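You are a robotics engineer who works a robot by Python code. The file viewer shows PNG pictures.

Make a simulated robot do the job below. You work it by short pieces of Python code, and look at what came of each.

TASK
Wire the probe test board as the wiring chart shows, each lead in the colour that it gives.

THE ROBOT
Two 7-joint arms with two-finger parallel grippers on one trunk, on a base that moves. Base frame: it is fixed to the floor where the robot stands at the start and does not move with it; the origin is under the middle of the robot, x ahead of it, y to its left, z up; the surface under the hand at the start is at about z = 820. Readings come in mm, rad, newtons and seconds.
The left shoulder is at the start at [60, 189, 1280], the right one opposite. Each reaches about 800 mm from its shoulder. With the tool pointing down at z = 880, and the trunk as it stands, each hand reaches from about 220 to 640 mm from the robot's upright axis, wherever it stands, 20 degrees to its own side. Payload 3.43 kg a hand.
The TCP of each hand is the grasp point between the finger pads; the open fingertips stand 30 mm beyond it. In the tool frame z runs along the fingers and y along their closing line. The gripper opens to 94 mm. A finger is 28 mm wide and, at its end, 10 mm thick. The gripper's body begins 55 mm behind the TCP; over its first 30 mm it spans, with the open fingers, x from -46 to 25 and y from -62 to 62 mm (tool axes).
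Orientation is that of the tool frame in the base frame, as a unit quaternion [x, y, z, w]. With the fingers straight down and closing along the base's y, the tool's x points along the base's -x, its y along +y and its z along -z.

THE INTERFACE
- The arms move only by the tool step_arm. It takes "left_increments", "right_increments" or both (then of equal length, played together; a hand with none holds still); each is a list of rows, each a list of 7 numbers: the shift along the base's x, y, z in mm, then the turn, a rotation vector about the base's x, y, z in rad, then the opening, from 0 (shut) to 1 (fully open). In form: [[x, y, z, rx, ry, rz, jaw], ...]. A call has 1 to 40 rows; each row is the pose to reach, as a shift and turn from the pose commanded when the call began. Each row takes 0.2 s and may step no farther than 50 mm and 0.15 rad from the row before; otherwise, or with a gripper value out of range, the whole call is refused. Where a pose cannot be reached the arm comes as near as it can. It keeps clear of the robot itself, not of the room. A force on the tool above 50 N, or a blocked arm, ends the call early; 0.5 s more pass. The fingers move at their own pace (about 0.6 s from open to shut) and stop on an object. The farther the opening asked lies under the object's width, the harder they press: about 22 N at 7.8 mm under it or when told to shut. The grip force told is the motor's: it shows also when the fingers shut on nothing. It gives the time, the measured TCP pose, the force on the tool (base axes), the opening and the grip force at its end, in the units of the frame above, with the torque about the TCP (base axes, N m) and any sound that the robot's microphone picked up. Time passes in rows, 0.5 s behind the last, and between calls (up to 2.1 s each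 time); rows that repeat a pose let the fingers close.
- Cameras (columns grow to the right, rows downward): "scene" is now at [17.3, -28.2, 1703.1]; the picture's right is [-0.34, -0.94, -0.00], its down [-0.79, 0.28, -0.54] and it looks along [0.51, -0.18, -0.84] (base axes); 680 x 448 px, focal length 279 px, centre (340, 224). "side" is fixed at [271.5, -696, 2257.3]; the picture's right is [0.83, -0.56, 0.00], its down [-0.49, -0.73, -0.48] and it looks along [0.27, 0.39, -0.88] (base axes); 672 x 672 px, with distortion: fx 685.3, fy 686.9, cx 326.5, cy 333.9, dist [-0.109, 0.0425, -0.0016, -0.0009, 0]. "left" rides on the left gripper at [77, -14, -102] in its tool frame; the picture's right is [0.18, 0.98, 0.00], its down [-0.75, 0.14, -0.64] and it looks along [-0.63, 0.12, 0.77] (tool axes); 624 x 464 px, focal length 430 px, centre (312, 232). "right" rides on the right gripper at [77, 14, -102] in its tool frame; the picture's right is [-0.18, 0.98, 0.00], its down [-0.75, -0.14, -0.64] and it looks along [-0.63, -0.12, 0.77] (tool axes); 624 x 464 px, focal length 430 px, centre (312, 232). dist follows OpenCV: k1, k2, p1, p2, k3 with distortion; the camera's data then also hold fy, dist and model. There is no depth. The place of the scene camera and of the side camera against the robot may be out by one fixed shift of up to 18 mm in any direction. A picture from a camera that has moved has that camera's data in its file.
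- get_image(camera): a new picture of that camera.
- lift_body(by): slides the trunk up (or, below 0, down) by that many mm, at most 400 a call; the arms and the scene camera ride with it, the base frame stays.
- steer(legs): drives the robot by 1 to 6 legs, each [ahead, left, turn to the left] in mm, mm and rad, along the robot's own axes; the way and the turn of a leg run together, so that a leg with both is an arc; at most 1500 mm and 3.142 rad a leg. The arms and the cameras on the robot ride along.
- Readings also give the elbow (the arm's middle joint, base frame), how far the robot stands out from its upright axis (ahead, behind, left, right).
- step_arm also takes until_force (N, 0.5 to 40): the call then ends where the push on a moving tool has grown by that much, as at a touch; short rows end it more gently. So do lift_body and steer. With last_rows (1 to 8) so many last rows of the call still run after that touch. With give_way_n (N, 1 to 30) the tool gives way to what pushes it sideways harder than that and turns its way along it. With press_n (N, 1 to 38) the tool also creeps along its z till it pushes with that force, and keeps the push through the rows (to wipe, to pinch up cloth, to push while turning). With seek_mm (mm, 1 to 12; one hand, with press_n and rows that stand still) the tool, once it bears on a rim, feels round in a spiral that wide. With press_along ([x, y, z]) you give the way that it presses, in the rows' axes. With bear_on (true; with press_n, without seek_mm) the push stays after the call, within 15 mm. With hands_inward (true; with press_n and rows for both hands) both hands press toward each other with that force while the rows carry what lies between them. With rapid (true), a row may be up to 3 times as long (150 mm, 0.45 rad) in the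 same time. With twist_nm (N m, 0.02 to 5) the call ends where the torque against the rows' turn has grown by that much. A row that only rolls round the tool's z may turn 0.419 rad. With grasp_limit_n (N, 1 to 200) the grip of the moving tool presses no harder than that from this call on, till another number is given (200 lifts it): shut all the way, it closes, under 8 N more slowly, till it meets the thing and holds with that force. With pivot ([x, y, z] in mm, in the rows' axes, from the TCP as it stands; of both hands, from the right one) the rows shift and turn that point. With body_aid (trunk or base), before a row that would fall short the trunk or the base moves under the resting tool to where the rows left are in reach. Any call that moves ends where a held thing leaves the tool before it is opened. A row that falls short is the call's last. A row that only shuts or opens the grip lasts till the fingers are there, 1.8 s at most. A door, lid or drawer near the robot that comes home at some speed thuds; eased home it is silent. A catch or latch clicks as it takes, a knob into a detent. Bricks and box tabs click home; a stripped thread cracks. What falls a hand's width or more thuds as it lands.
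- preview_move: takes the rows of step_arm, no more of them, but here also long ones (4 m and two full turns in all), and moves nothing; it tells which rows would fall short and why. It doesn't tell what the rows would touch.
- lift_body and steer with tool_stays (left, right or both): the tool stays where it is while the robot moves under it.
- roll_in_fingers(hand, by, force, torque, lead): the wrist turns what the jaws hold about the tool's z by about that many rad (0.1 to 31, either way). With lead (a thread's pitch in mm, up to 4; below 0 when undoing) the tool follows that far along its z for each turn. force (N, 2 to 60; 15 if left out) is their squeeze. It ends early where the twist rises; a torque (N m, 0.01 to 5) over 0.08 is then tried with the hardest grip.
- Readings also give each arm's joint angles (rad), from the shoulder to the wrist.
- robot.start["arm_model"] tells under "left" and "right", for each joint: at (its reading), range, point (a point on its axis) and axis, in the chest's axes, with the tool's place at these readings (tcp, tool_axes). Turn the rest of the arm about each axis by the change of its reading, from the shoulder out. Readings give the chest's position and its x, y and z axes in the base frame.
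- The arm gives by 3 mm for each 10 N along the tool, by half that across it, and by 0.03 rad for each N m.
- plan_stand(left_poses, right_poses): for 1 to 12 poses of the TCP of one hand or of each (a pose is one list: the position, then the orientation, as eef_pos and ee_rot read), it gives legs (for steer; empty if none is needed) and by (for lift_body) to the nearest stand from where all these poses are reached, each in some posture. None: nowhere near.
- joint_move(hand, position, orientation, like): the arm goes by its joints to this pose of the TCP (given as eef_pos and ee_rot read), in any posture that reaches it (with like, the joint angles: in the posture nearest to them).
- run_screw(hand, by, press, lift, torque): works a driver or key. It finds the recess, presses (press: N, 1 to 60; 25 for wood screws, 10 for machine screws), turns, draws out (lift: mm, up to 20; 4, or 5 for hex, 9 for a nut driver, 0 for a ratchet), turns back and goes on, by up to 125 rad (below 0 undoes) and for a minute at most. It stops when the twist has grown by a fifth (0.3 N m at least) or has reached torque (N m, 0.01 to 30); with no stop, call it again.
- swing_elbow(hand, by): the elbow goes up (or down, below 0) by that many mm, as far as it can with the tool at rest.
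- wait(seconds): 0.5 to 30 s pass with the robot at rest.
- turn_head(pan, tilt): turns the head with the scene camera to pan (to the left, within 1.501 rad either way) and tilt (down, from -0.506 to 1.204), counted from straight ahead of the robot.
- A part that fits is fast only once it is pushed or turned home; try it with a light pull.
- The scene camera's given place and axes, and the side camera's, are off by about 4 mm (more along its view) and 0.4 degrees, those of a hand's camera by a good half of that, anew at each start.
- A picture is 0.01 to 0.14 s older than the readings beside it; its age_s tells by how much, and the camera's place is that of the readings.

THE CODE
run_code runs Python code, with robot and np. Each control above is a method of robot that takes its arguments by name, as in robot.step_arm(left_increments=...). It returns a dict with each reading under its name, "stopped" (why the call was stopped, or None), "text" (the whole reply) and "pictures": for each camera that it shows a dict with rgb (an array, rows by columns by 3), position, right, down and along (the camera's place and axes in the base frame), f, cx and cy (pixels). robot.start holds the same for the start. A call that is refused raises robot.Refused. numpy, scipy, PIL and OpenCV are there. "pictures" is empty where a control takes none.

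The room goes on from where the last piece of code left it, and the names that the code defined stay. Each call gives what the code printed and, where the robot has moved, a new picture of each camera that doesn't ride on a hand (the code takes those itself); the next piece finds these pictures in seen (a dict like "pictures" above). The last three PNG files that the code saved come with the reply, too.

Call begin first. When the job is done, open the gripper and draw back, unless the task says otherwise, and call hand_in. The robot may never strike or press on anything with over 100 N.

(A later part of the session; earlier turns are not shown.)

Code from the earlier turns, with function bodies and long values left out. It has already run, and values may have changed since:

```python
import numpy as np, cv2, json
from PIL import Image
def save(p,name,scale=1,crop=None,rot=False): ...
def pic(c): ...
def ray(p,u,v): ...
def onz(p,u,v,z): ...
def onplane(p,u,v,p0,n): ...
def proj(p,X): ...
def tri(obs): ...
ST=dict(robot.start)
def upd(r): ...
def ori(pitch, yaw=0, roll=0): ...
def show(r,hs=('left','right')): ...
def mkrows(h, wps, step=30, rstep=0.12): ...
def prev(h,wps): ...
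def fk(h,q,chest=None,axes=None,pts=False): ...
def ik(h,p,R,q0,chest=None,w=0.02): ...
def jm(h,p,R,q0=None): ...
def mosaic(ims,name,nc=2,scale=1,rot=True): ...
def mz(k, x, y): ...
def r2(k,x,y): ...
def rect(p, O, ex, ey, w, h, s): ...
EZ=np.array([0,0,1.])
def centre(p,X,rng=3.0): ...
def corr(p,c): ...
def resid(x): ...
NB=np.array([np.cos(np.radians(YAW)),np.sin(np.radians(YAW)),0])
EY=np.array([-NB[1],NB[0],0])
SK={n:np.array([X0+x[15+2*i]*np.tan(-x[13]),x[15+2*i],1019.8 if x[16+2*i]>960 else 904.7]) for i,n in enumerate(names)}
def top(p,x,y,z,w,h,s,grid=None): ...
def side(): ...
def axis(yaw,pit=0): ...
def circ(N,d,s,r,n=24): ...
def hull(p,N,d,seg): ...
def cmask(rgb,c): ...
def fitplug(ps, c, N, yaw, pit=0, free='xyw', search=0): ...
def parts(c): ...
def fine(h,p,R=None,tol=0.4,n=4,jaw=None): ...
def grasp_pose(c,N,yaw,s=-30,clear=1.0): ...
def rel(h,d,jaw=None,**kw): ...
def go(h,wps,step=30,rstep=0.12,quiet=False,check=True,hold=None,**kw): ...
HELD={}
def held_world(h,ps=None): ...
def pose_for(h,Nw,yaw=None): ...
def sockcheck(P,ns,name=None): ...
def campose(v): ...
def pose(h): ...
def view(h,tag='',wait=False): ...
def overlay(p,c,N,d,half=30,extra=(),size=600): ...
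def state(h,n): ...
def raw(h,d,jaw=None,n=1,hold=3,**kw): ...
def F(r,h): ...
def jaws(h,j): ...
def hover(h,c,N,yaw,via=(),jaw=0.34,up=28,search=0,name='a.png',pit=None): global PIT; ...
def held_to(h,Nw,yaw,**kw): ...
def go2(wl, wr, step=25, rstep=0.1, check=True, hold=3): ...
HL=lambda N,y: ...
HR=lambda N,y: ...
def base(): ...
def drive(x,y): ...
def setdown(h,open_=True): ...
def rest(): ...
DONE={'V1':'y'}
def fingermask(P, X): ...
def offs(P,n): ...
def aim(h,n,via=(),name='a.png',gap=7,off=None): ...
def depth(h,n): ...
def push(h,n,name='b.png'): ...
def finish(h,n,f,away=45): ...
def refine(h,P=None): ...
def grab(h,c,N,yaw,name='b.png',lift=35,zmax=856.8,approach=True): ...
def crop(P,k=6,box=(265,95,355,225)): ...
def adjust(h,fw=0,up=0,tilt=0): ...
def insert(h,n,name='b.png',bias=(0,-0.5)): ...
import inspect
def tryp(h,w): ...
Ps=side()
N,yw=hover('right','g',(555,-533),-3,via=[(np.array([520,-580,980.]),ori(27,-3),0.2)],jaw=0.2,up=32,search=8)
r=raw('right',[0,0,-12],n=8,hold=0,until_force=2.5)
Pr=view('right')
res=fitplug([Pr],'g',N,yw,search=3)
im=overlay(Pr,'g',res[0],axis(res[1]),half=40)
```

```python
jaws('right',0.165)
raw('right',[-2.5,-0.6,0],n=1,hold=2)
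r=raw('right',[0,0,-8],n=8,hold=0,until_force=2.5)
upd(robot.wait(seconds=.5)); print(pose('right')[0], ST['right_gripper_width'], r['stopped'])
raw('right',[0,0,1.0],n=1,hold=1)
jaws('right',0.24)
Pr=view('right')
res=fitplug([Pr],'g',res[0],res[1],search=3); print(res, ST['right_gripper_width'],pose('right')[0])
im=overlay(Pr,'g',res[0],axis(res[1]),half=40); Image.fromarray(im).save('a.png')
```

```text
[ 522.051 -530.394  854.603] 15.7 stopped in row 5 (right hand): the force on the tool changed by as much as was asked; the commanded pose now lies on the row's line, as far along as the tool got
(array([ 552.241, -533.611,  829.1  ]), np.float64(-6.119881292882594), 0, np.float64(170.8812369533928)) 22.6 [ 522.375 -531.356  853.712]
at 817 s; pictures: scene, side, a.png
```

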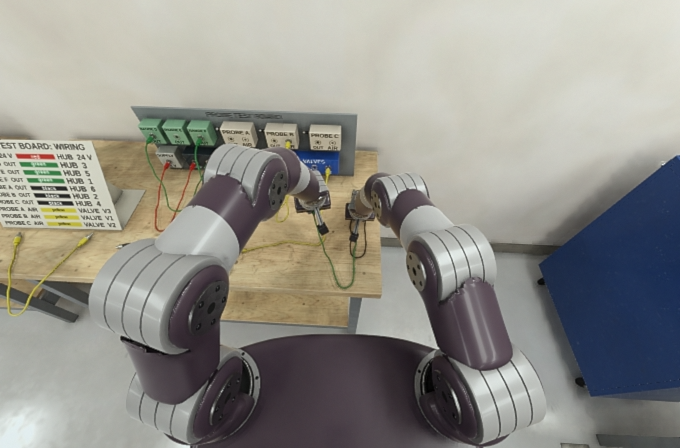

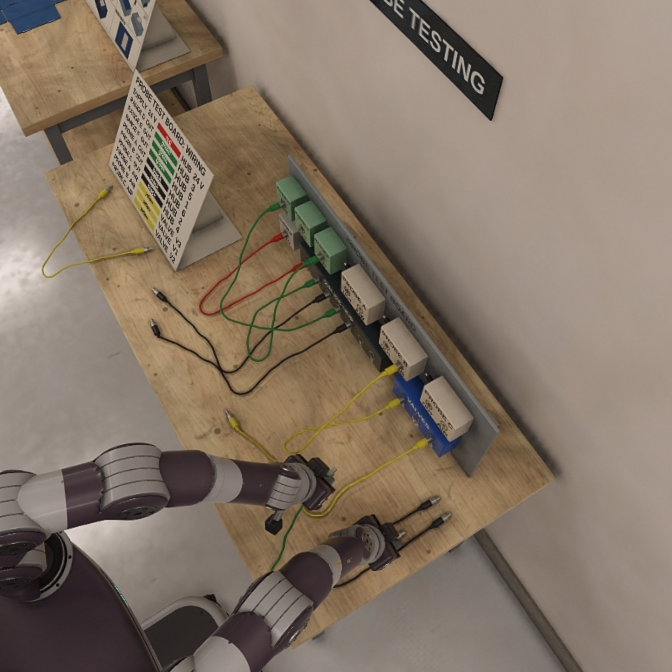

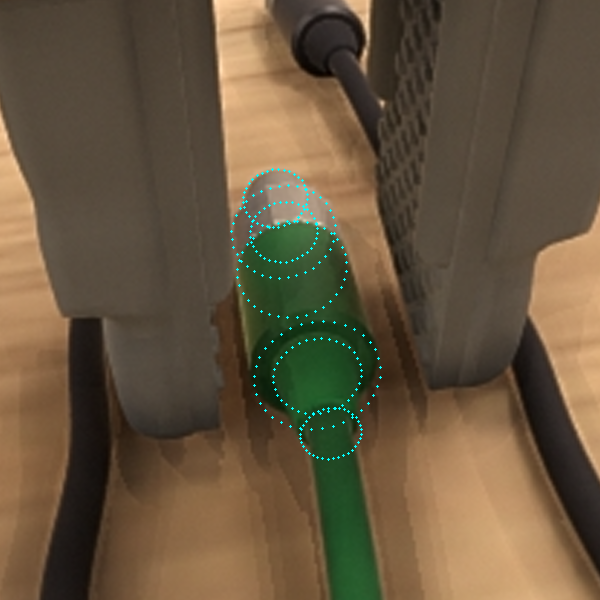

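```python
raw('right',[-1.2,0,1.0],n=1,hold=1)
grab('right','g',res[0],-4.5,name='a.png',lift=35,approach=False)
```

```text
touch z 854.0 stopped [-0.7, -0.3, 0.7]
width 13.5 fw 34.2 down 24.7
 seat shift -0.6
at 822 s; pictures: scene, side, a.png
```

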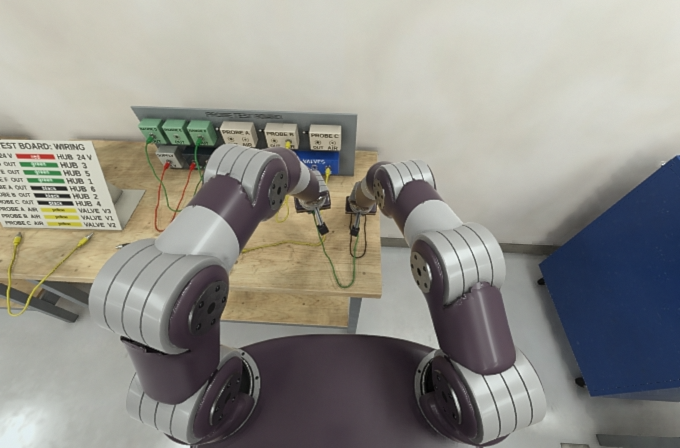

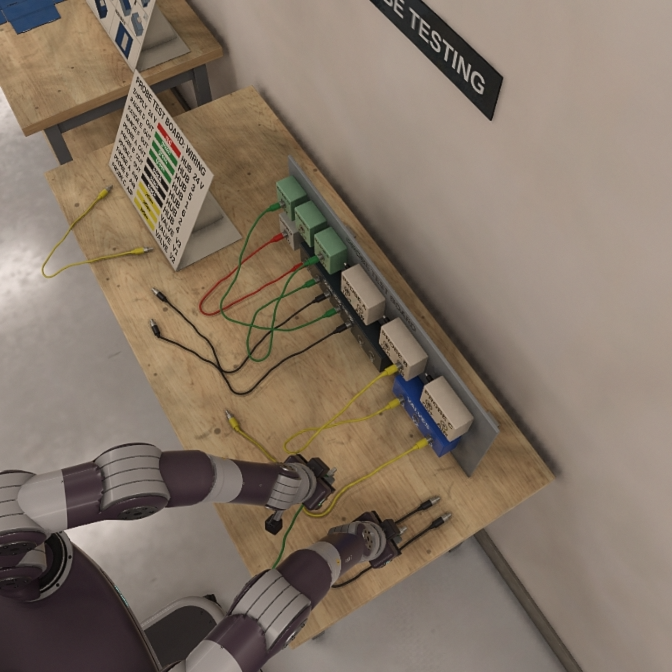

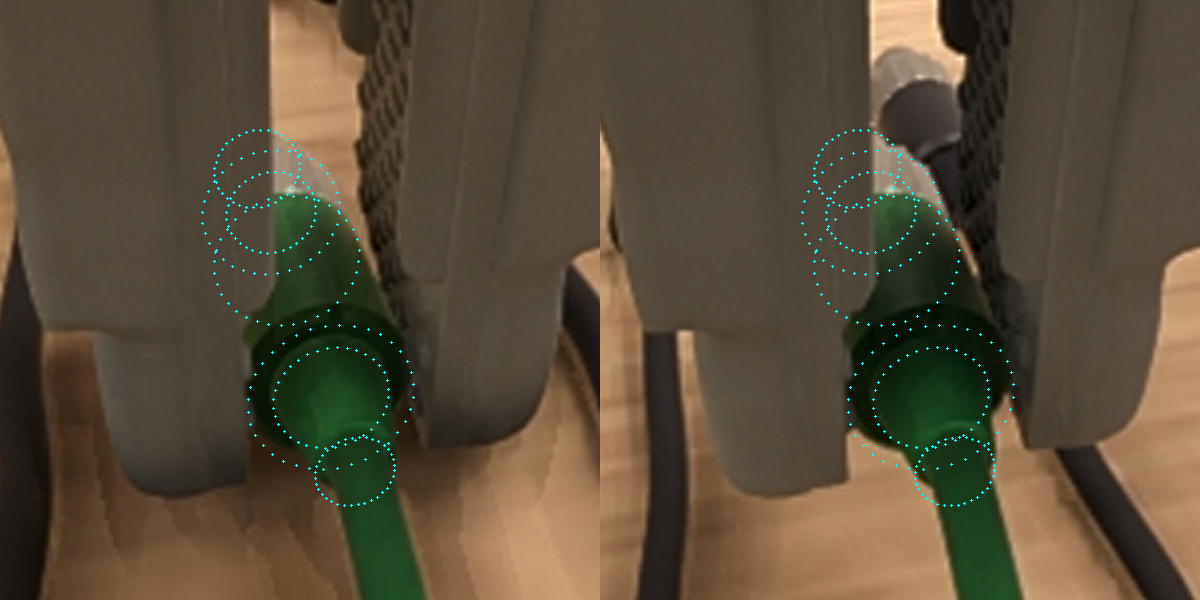

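```python
import copy
Pr=view('right')
Nw,dw=held_world('right')
print(Nw,dw,HELD['right'],HELD['left'])
ims=[]
yw_=np.degrees(np.arctan2(dw[1],dw[0]))
for (fw,up,tl) in [(0,0,0),(2,0,0),(0,1.2,0),(0,0,-4)]:
    d=axis(yw_,0); d=d*np.cos(np.radians(tl))+np.array([0,0,np.sin(np.radians(tl))])
    N2=Nw+fw*dw+np.array([0,0,up])
    ims.append(overlay(Pr,'g',N2,d,half=20))
Image.fromarray(np.vstack([np.hstack(ims[:2]),np.hstack(ims[2:])])).save('a.png')
```

```text
[ 553.933 -534.692  862.901] [ 0.998 -0.066 -0.001] {'c': 'g', 'N': array([-18.292,   0.   ,  37.599]), 'd': array([-0.887,  0.   ,  0.461])} {'c': 'g', 'N': array([-16.328,   0.   ,  35.488]), 'd': array([-0.893,  0.   ,  0.449])}
at 822 s; pictures: a.png
```

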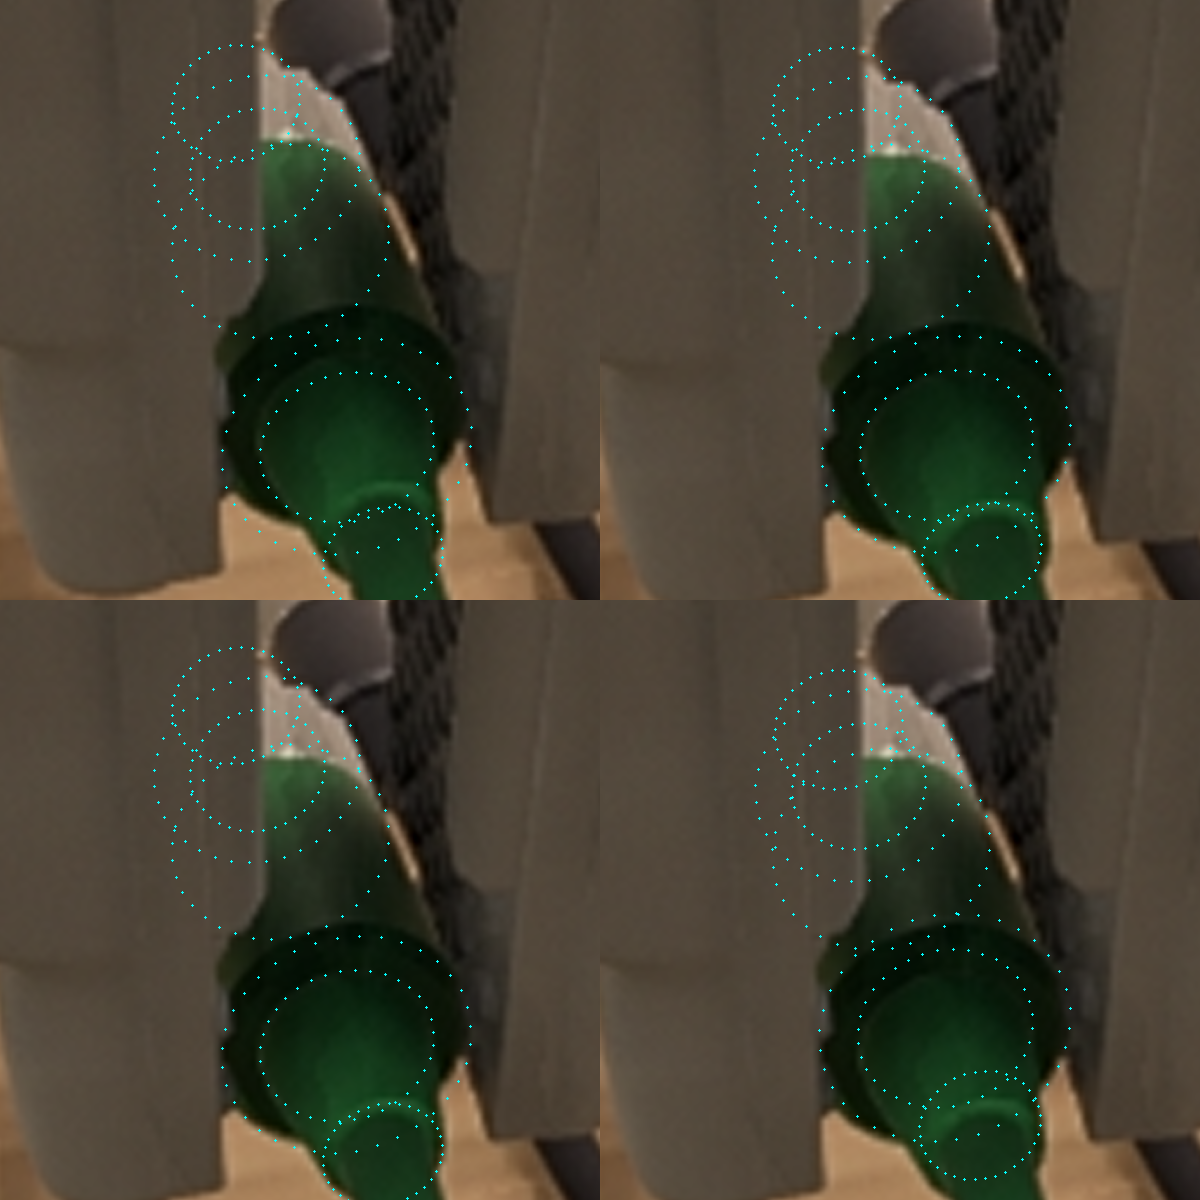

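```python
adjust('right',tilt=-3)
Nw,dw=held_world('right'); print(Nw,dw)
Image.fromarray(overlay(Pr,'g',Nw,dw,half=20)).save('a.png')
go2([HL([500,-360,1040],8),HL([520,-345,1135],3)],[HR([530,-540,990],-3),HR([520,-540,1135],-3)],step=22)
Ps=side(); save(Ps,'b.png',3,crop=(200,400,500,660))
```

```text
[ 553.933 -534.692  862.901] [ 0.996 -0.066 -0.053]
t 825.4 stopped None
  left [490.5, -347.3, 1161.6] pitch 26.6 roll 0.1 yaw 3.1 F [0.5, 0.4, -0.1] T [0.02, -0.02, 0.0] w 13.1 g 22.0
  right [484.2, -539.9, 1158.9] pitch 30.0 roll 0.1 yaw -2.6 F [0.2, 0.9, -0.7] T [0.03, 0.02, 0.0] w 13.5 g 22.0
   [-0.187, 0.312, 0.468, 1.358, -0.206, 0.559, 0.394] [-0.276, 0.442, 0.187, 1.593, -0.377, 0.443, 0.623]
at 825 s; pictures: scene, side, a.png, b.png
```

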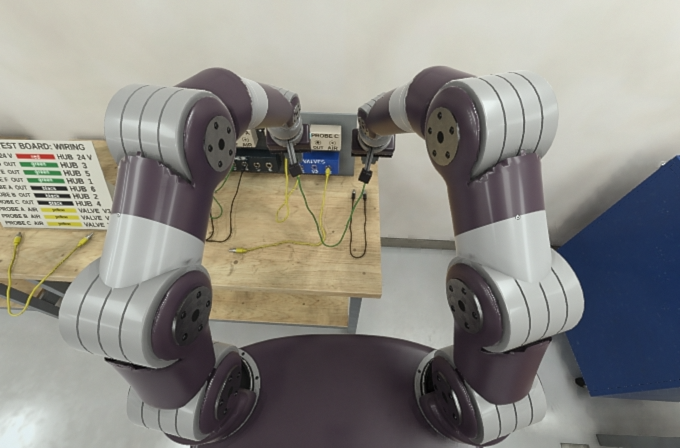

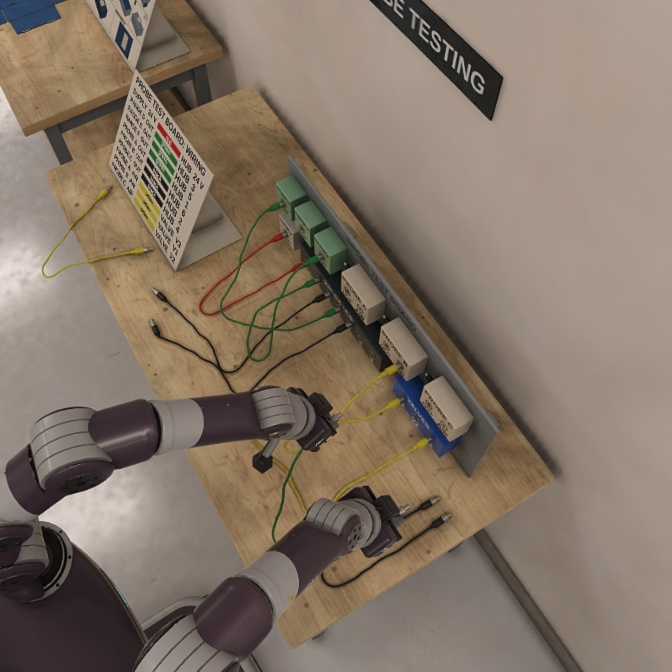

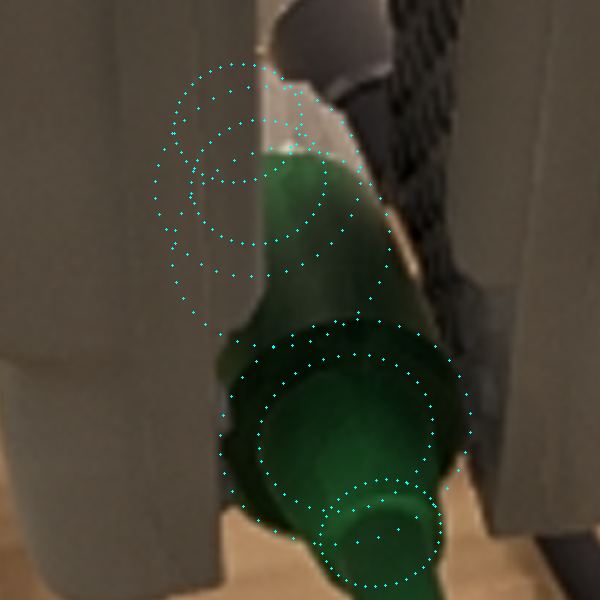

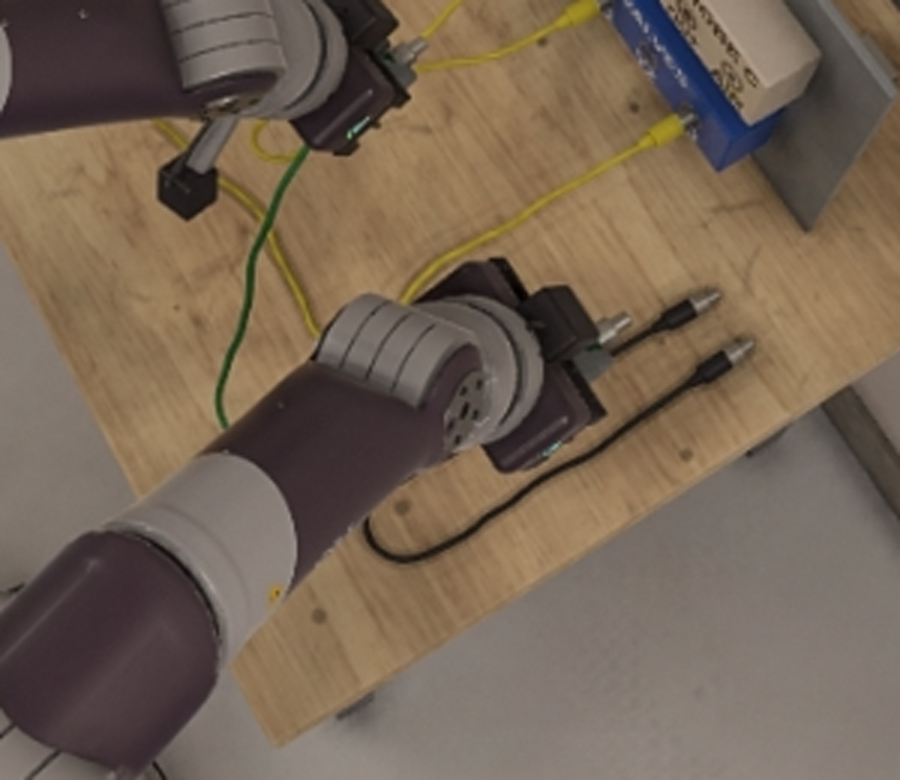

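```python
drive(-15,-70)
print(held_world('left')[0],held_world('right')[0])
go('left',[HL([590,45,1100],0)],quiet=True)
aim('right','H5',via=[HR([610,-151,1060],-3.2),HR([660,-150,950],-3.2)],name='a.png')
Ps=side(); save(Ps,'b.png',3,crop=(170,200,450,480))
```

```text
base [-16.0, -66.1, 0.002] None 
[ 595.459   53.075 1135.055] [ 595.963 -141.909 1134.494]
 aim H5 {} err -1.0 -0.6 depth -19.1
 aim H5 {} err 0.1 -0.5 depth -18.5
at 835 s; pictures: scene, side, a.png, b.png
```

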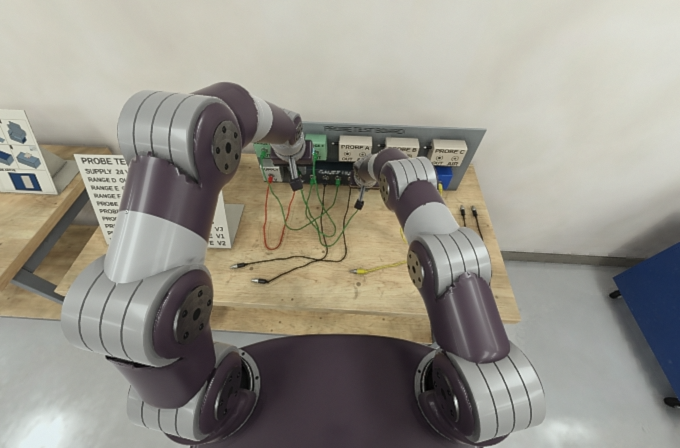

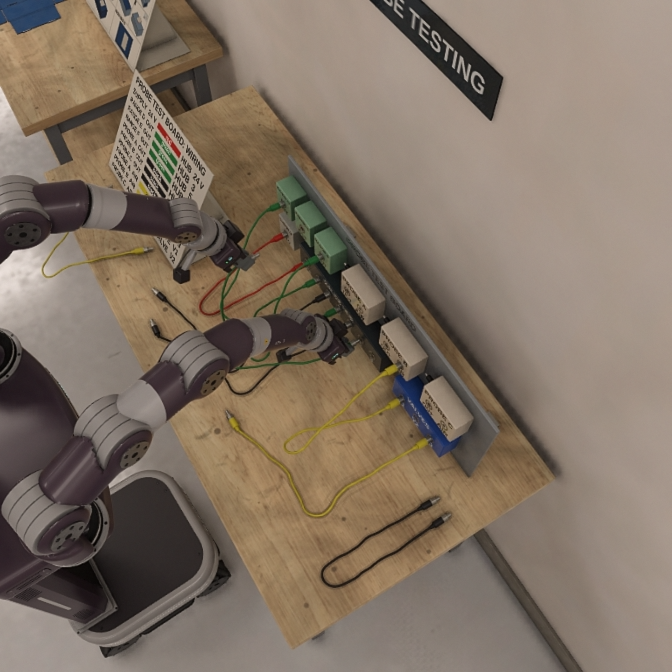

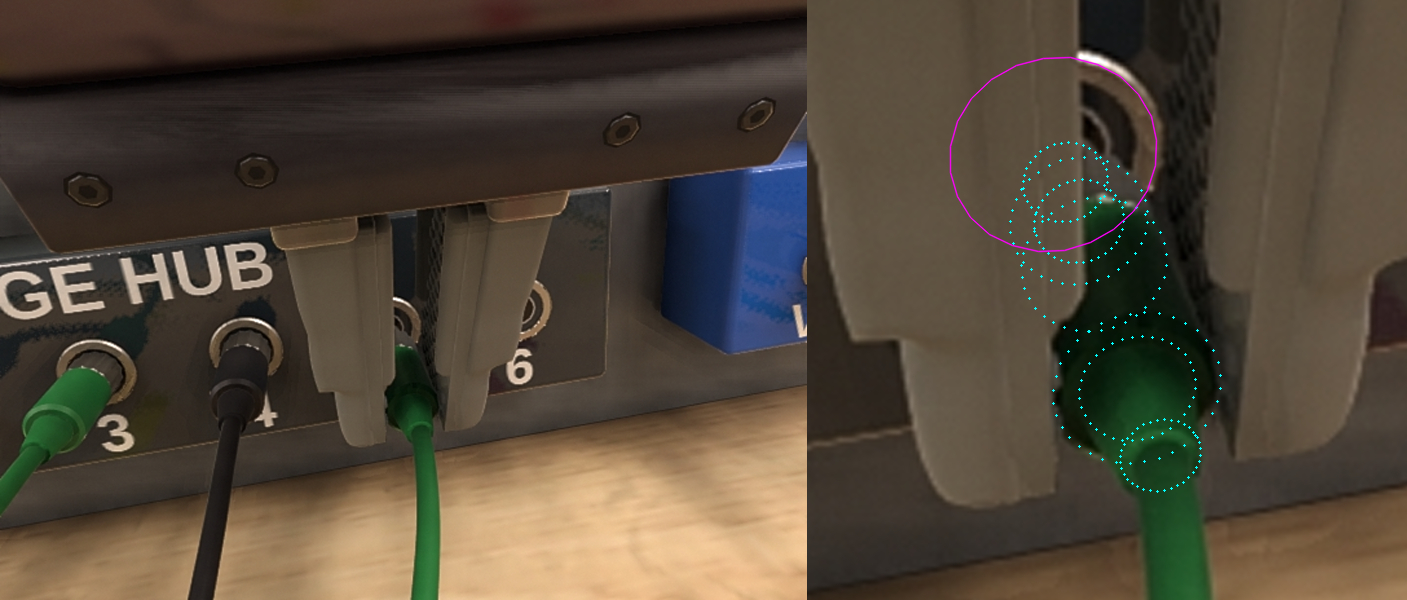

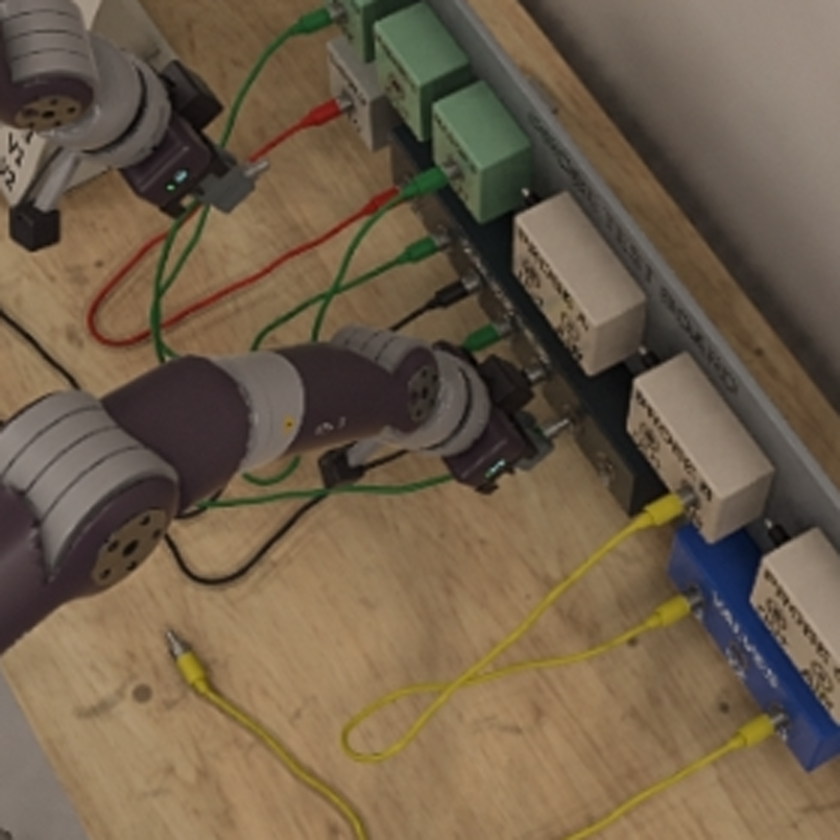

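```python
insert('right','H5',name='a.png')
print(DONE)
```

```text
seat shift -1.8
 stage1 depth -9.1 y 1.6 z -0.6 stopped [-1.3, -1.6, 0.7]
 stage1 depth -10.5 y -0.5 z -1.3 stopped [-2.2, -0.6, 2.7]
 stage1 depth -10.8 y 1.7 z -1.1 stopped [-1.2, -3.1, -1.4]
 stage1 depth -11.4 y 1.0 z 0.5 stopped [-3.3, -4.1, 1.3]
 stage1 depth -10.7 y 0.9 z 1.2 stopped [-1.6, 1.6, 2.5]
Traceback (most recent call last):
  File "code107", line 1, in <module>
    insert('right','H5',name='a.png')
    ~~~~~~^^^^^^^^^^^^^^^^^^^^^^^^^^^
  File "code85", line 5, in insert
    if o is None: raise RuntimeError('hole not found')
                  ^^^^^^^^^^^^^^^^^^^^^^^^^^^^^^^^^^^^
RuntimeError: hole not found
at 852 s; pictures: scene, side, a.png
```

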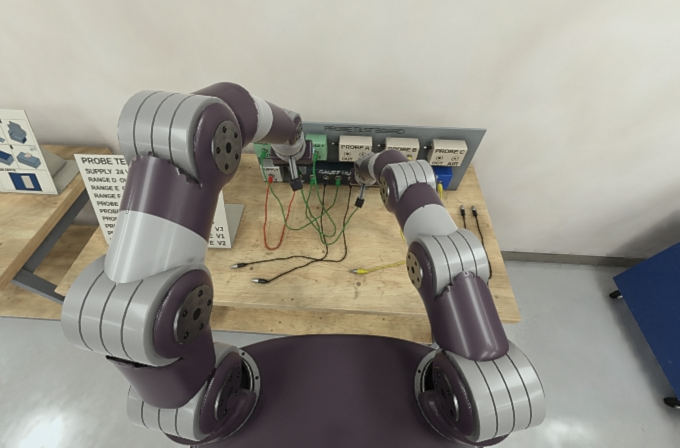

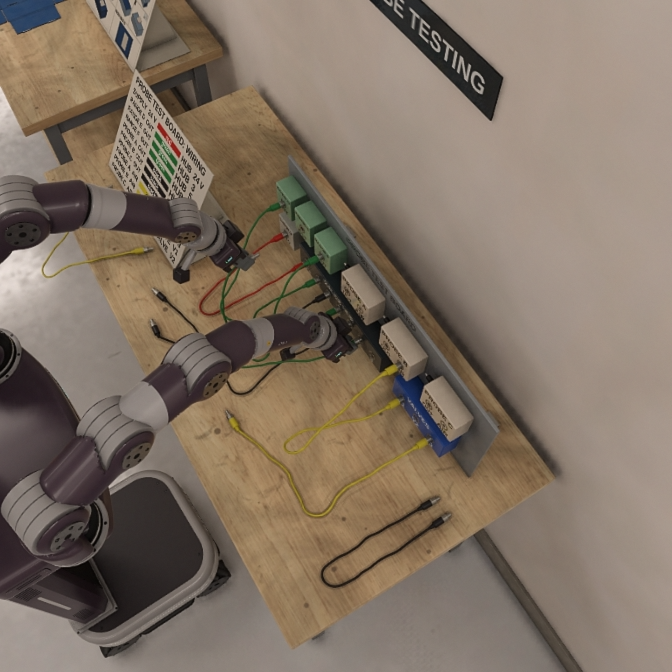

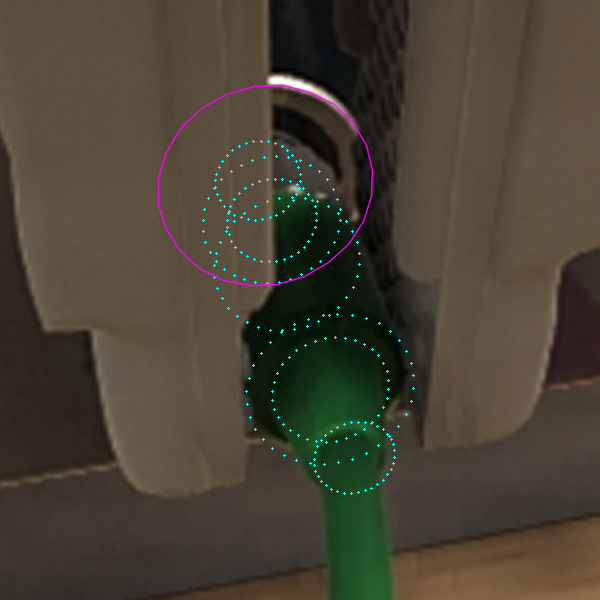

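```python
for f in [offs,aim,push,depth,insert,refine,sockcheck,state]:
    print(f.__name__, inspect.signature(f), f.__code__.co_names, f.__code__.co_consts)
print(state('right','H5'))
Pr=view('right')
Nw,dw=held_world('right')
im=np.ascontiguousarray(cv2.resize(Pr['rgb'],None,fx=5,fy=5,interpolation=cv2.INTER_CUBIC))
for n_ in ['H3','H4','H5','H6']:
    for t in np.linspace(0,2*np.pi,40):
        X=np.array(SK[n_])+10.5*(np.cos(t)*EY+np.sin(t)*EZ)
        u,v=np.array(proj(Pr,X)).ravel()[:2]
        cv2.circle(im,(int((u+.5)*5),int((v+.5)*5)),1,(255,0,255),-1)
im=im[::-1,::-1]
Image.fromarray(np.ascontiguousarray(im[900:1900,600:2400])).save('a.png')
```

```text
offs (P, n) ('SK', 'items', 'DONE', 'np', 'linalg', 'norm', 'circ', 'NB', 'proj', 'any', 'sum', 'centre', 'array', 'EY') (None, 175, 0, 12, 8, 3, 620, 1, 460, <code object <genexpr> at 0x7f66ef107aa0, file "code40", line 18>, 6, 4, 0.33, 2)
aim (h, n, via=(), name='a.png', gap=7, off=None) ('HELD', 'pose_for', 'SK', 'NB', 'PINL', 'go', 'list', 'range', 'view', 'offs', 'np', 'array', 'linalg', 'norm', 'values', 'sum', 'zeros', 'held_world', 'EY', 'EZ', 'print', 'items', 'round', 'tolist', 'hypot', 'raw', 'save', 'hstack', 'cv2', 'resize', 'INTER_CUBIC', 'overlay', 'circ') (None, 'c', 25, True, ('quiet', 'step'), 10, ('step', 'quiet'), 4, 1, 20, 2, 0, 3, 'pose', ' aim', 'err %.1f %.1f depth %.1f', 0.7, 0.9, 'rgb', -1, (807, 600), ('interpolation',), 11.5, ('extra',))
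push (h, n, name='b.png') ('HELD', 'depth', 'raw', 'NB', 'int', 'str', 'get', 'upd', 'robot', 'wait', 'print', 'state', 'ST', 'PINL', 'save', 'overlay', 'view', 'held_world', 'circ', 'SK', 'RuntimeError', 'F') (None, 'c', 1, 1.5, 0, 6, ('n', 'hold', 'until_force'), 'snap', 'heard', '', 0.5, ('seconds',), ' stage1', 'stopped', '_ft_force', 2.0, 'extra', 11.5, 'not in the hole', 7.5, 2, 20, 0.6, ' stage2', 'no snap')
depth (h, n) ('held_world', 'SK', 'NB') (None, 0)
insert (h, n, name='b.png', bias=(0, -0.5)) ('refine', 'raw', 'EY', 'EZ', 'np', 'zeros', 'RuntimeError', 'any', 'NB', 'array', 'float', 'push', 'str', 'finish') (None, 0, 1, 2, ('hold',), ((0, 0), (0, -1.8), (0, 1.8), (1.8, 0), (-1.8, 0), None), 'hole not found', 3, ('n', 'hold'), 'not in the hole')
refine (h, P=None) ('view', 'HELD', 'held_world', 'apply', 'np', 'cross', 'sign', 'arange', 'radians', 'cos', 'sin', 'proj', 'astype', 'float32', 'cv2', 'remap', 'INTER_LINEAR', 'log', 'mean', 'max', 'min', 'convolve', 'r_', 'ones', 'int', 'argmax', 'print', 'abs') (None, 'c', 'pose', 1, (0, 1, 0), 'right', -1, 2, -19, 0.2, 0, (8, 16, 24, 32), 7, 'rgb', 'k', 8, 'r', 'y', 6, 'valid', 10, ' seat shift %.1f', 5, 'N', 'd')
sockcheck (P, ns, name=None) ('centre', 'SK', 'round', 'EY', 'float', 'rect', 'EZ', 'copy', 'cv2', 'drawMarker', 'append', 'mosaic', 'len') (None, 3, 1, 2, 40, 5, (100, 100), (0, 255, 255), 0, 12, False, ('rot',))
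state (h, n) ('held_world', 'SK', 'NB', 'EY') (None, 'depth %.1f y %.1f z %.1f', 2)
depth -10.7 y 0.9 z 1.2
at 852 s; pictures: a.png
```

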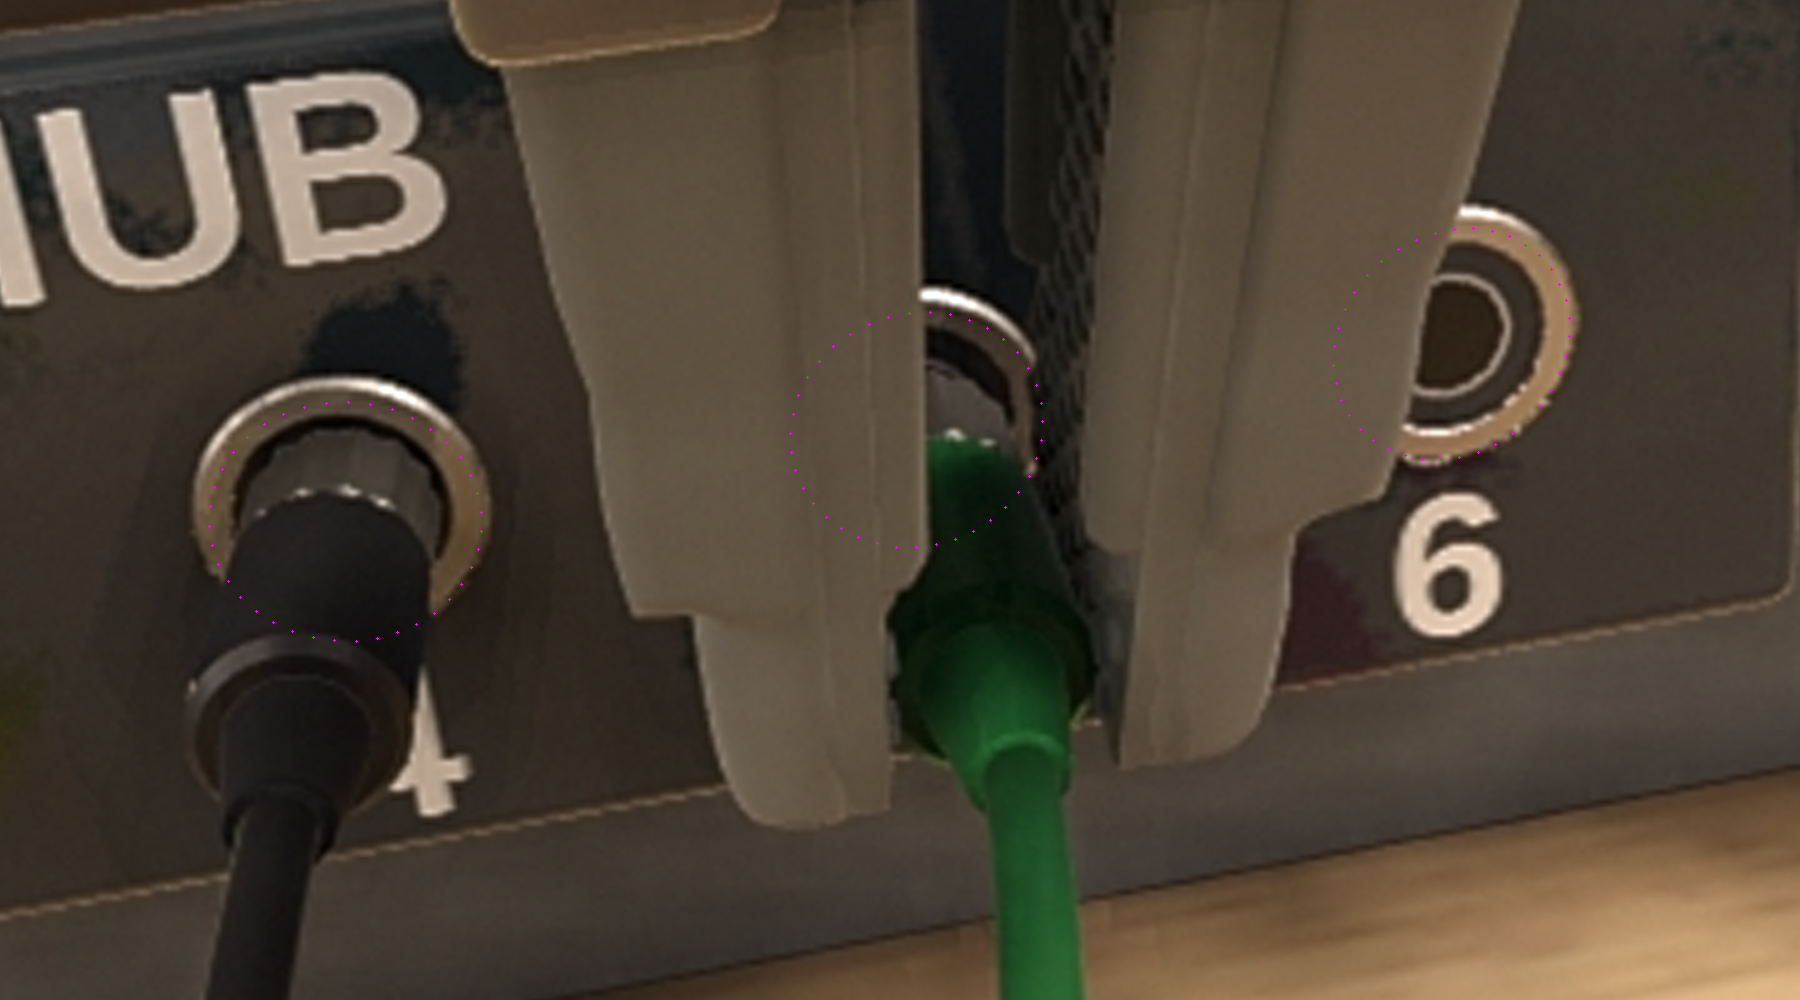

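```python
def err(h,n):
    Nw,dw=held_world(h); e=Nw-np.array(SK[n]); return np.array([e@NB,e@EY,e[2]])
def centre_on(h,n,d,y=0,z=0,it=5,tol=0.35):
    for i in range(it):
        e=err(h,n); de=np.array([d,y,z])-e
        if np.hypot(de[1],de[2])<tol and abs(de[0])<1.2: break
        k=1 if i==0 else 0.8
        raw(h,list(k*(de[0]*NB+de[1]*EY+de[2]*EZ)),n=2,hold=2)
    print('  centred',np.round(err(h,n),1),i)
raw('right',list(-4*NB),n=2,hold=2)
centre_on('right','H5',-13,0,-0.3)
for i in range(4):
    r=raw('right',list(2.0*NB),n=2,hold=3,until_force=6)
    print(state('right','H5'),ST['right_ft_force'],r['stopped'],r.get('heard'))
    if r['stopped']: break
```

```text
centred [-14.6   1.1  -1. ] 4
depth -14.3 y -0.3 z -1.4 [-3.2, 5.4, -0.1] None None
depth -14.9 y -0.4 z -1.6 [-4.5, 6.0, 0.1] None None
depth -11.4 y -0.2 z -0.0 [-3.7, 5.3, -0.9] None None
depth -9.3 y -0.2 z -1.5 [-5.7, 5.6, 0.5] None None
at 863 s; pictures: scene, side
```

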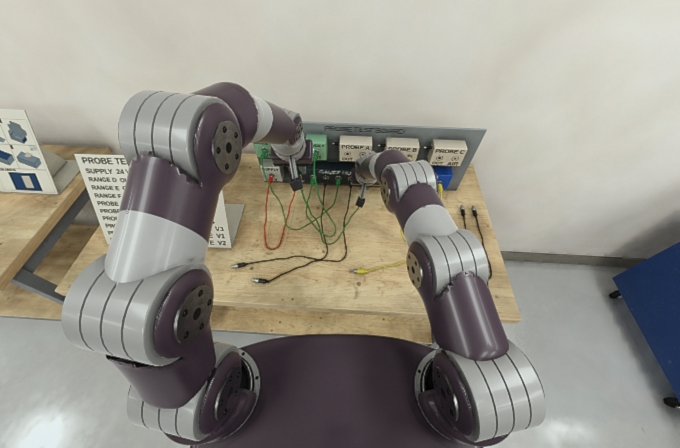

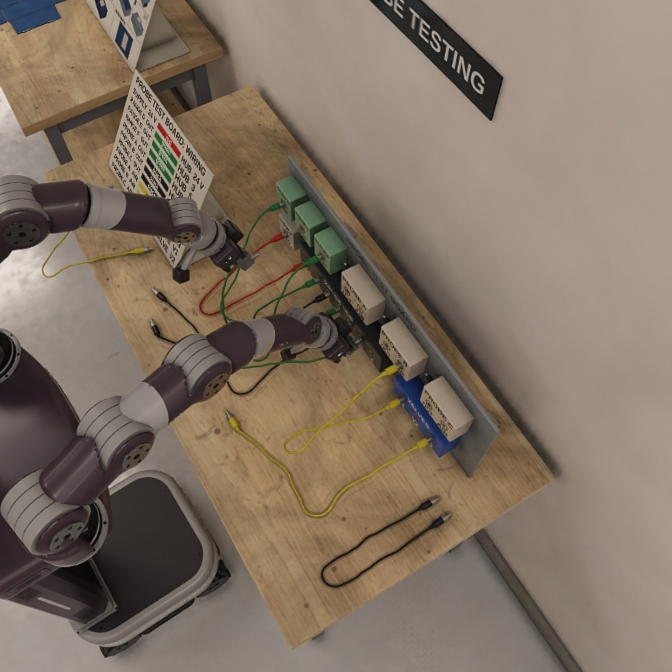

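```python
raw('right',list(1.2*EY),n=1,hold=4)
print(state('right','H5'),ST['right_ft_force'])
Pr=view('right')
im=np.ascontiguousarray(cv2.resize(Pr['rgb'],None,fx=5,fy=5,interpolation=cv2.INTER_CUBIC))[::-1,::-1]
Image.fromarray(np.ascontiguousarray(im[900:1900,600:2400])).save('a.png')
Ps=side(); save(Ps,'b.png',8,crop=(300,280,400,380))
```

```text
depth -9.7 y -0.2 z 0.0 [-7.0, 4.7, 0.3]
at 864 s; pictures: scene, side, a.png, b.png
```

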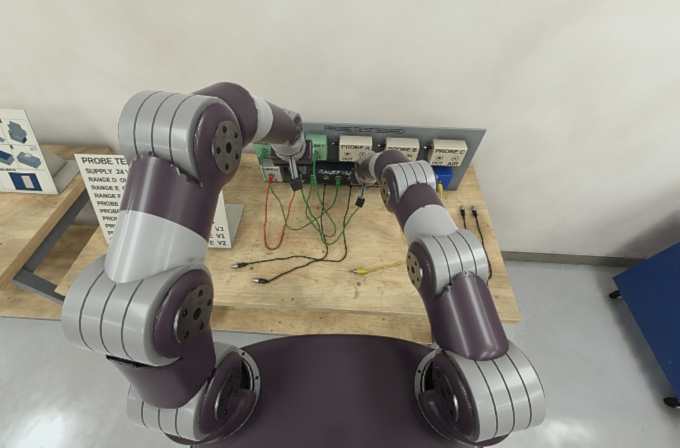

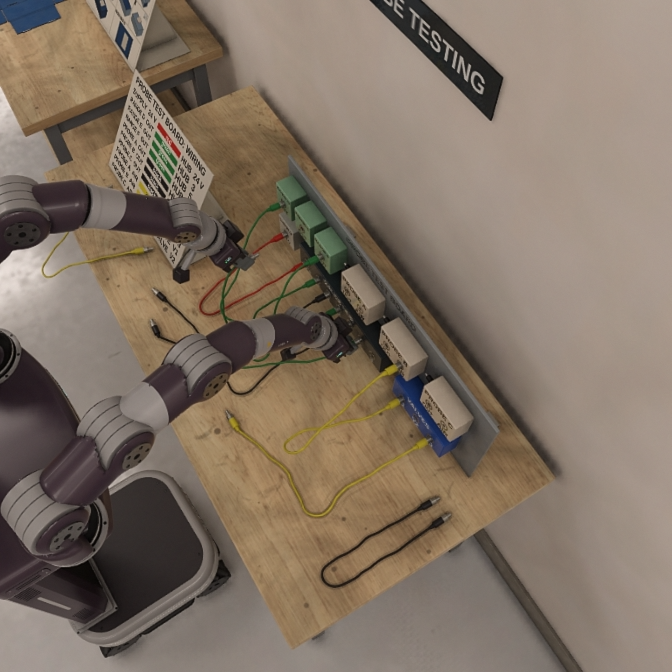

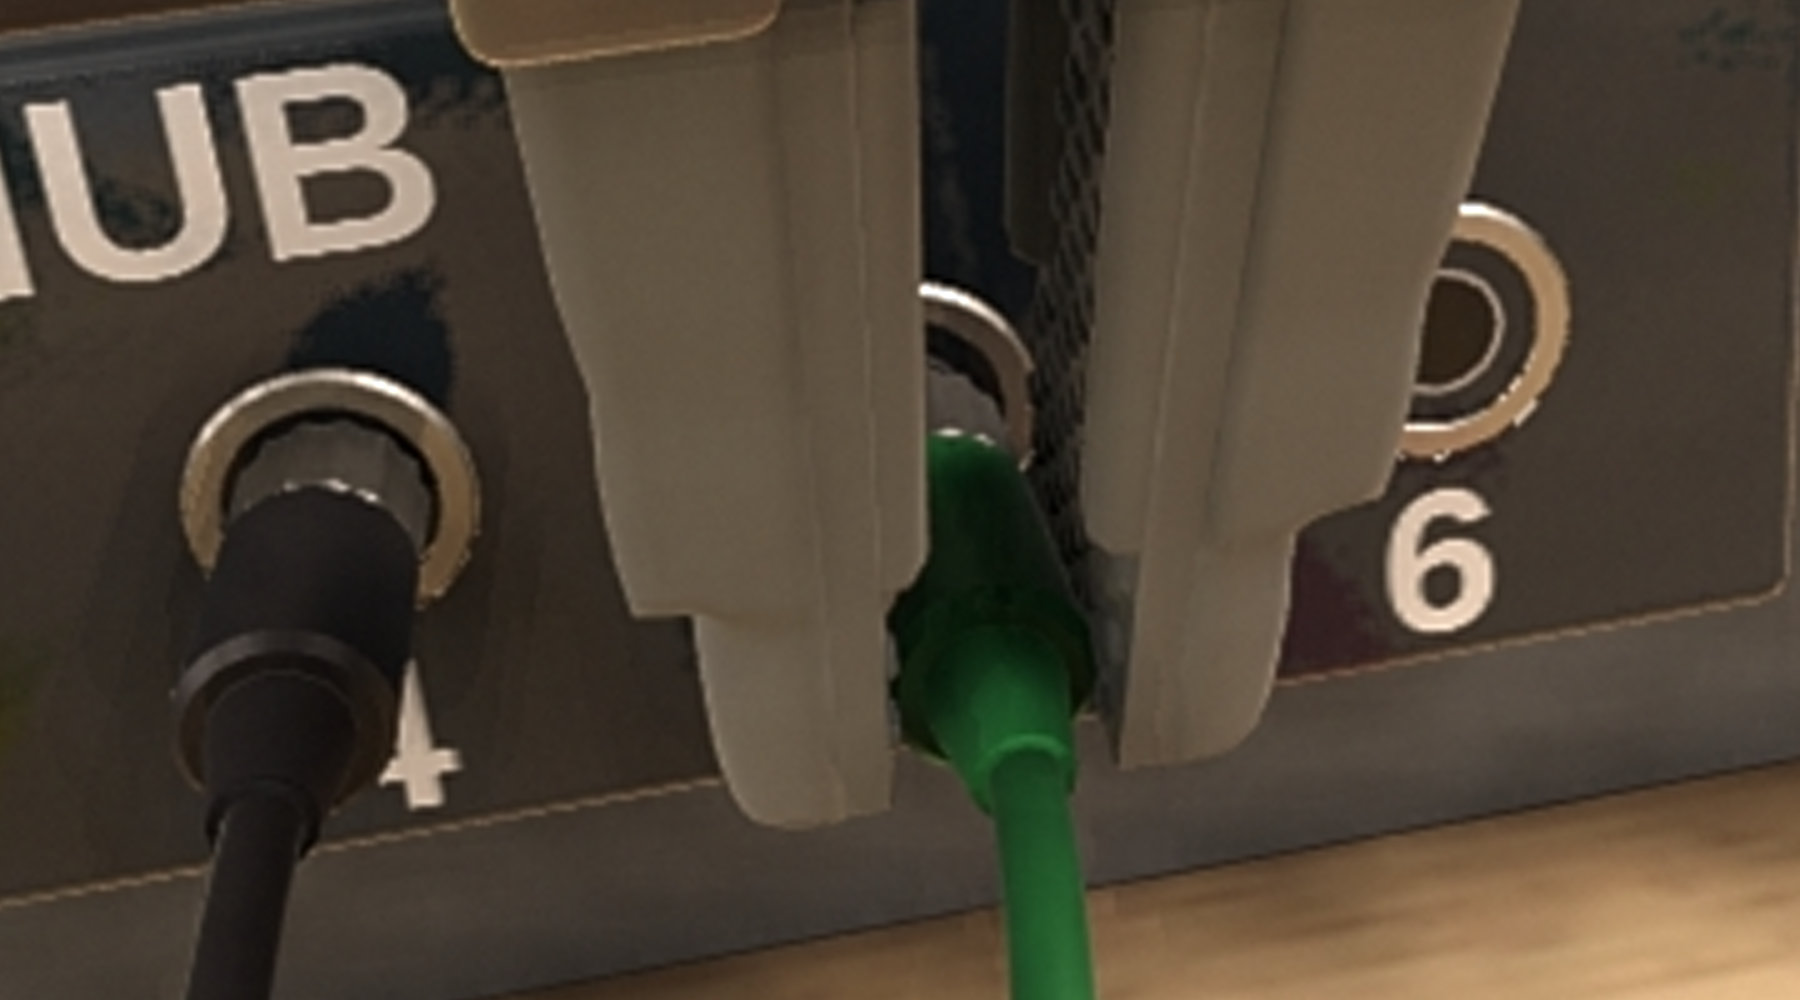

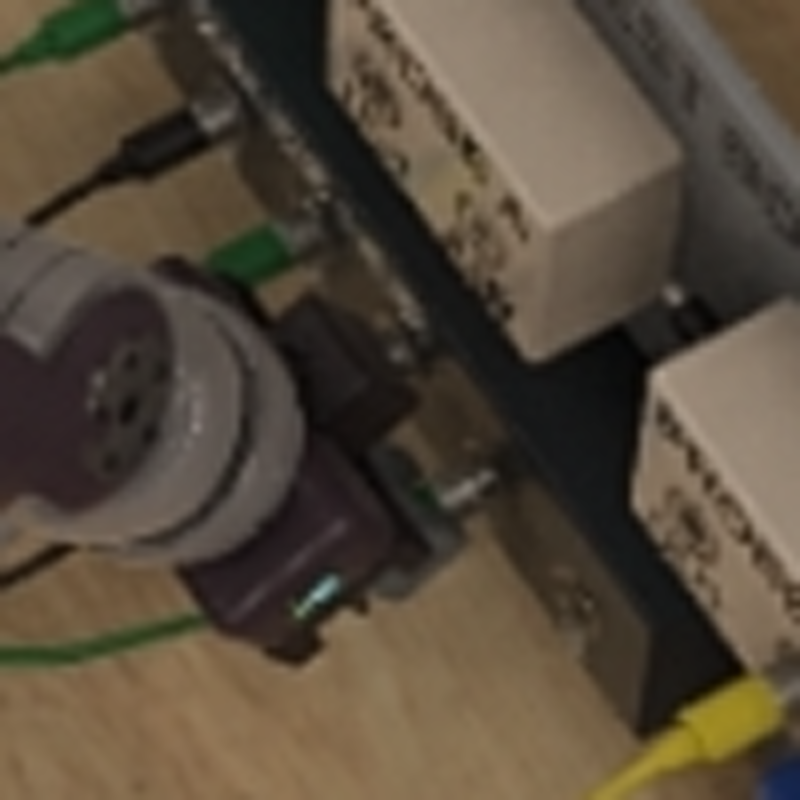

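```python
raw('right',list(1.8*EY),n=1,hold=4)
print(state('right','H5'),ST['right_ft_force'])
r=raw('right',list(12*NB),n=8,hold=2,until_force=18)
print(r['stopped'],r.get('heard'))
r2=upd(robot.wait(seconds=.6))
print(state('right','H5'),ST['right_ft_force'],r2.get('heard') if r2 else None)
Pr=view('right')
im=np.ascontiguousarray(cv2.resize(Pr['rgb'],None,fx=5,fy=5,interpolation=cv2.INTER_CUBIC))[::-1,::-1]
Image.fromarray(np.ascontiguousarray(im[900:1900,600:2400])).save('a.png')
```

```text
depth -10.6 y -1.1 z 0.9 [-7.1, 1.1, 2.3]
   HEARD snap
None snap
depth -4.9 y 0.3 z 0.3 [-21.1, 3.0, 4.5] None
at 868 s; pictures: scene, side, a.png
```

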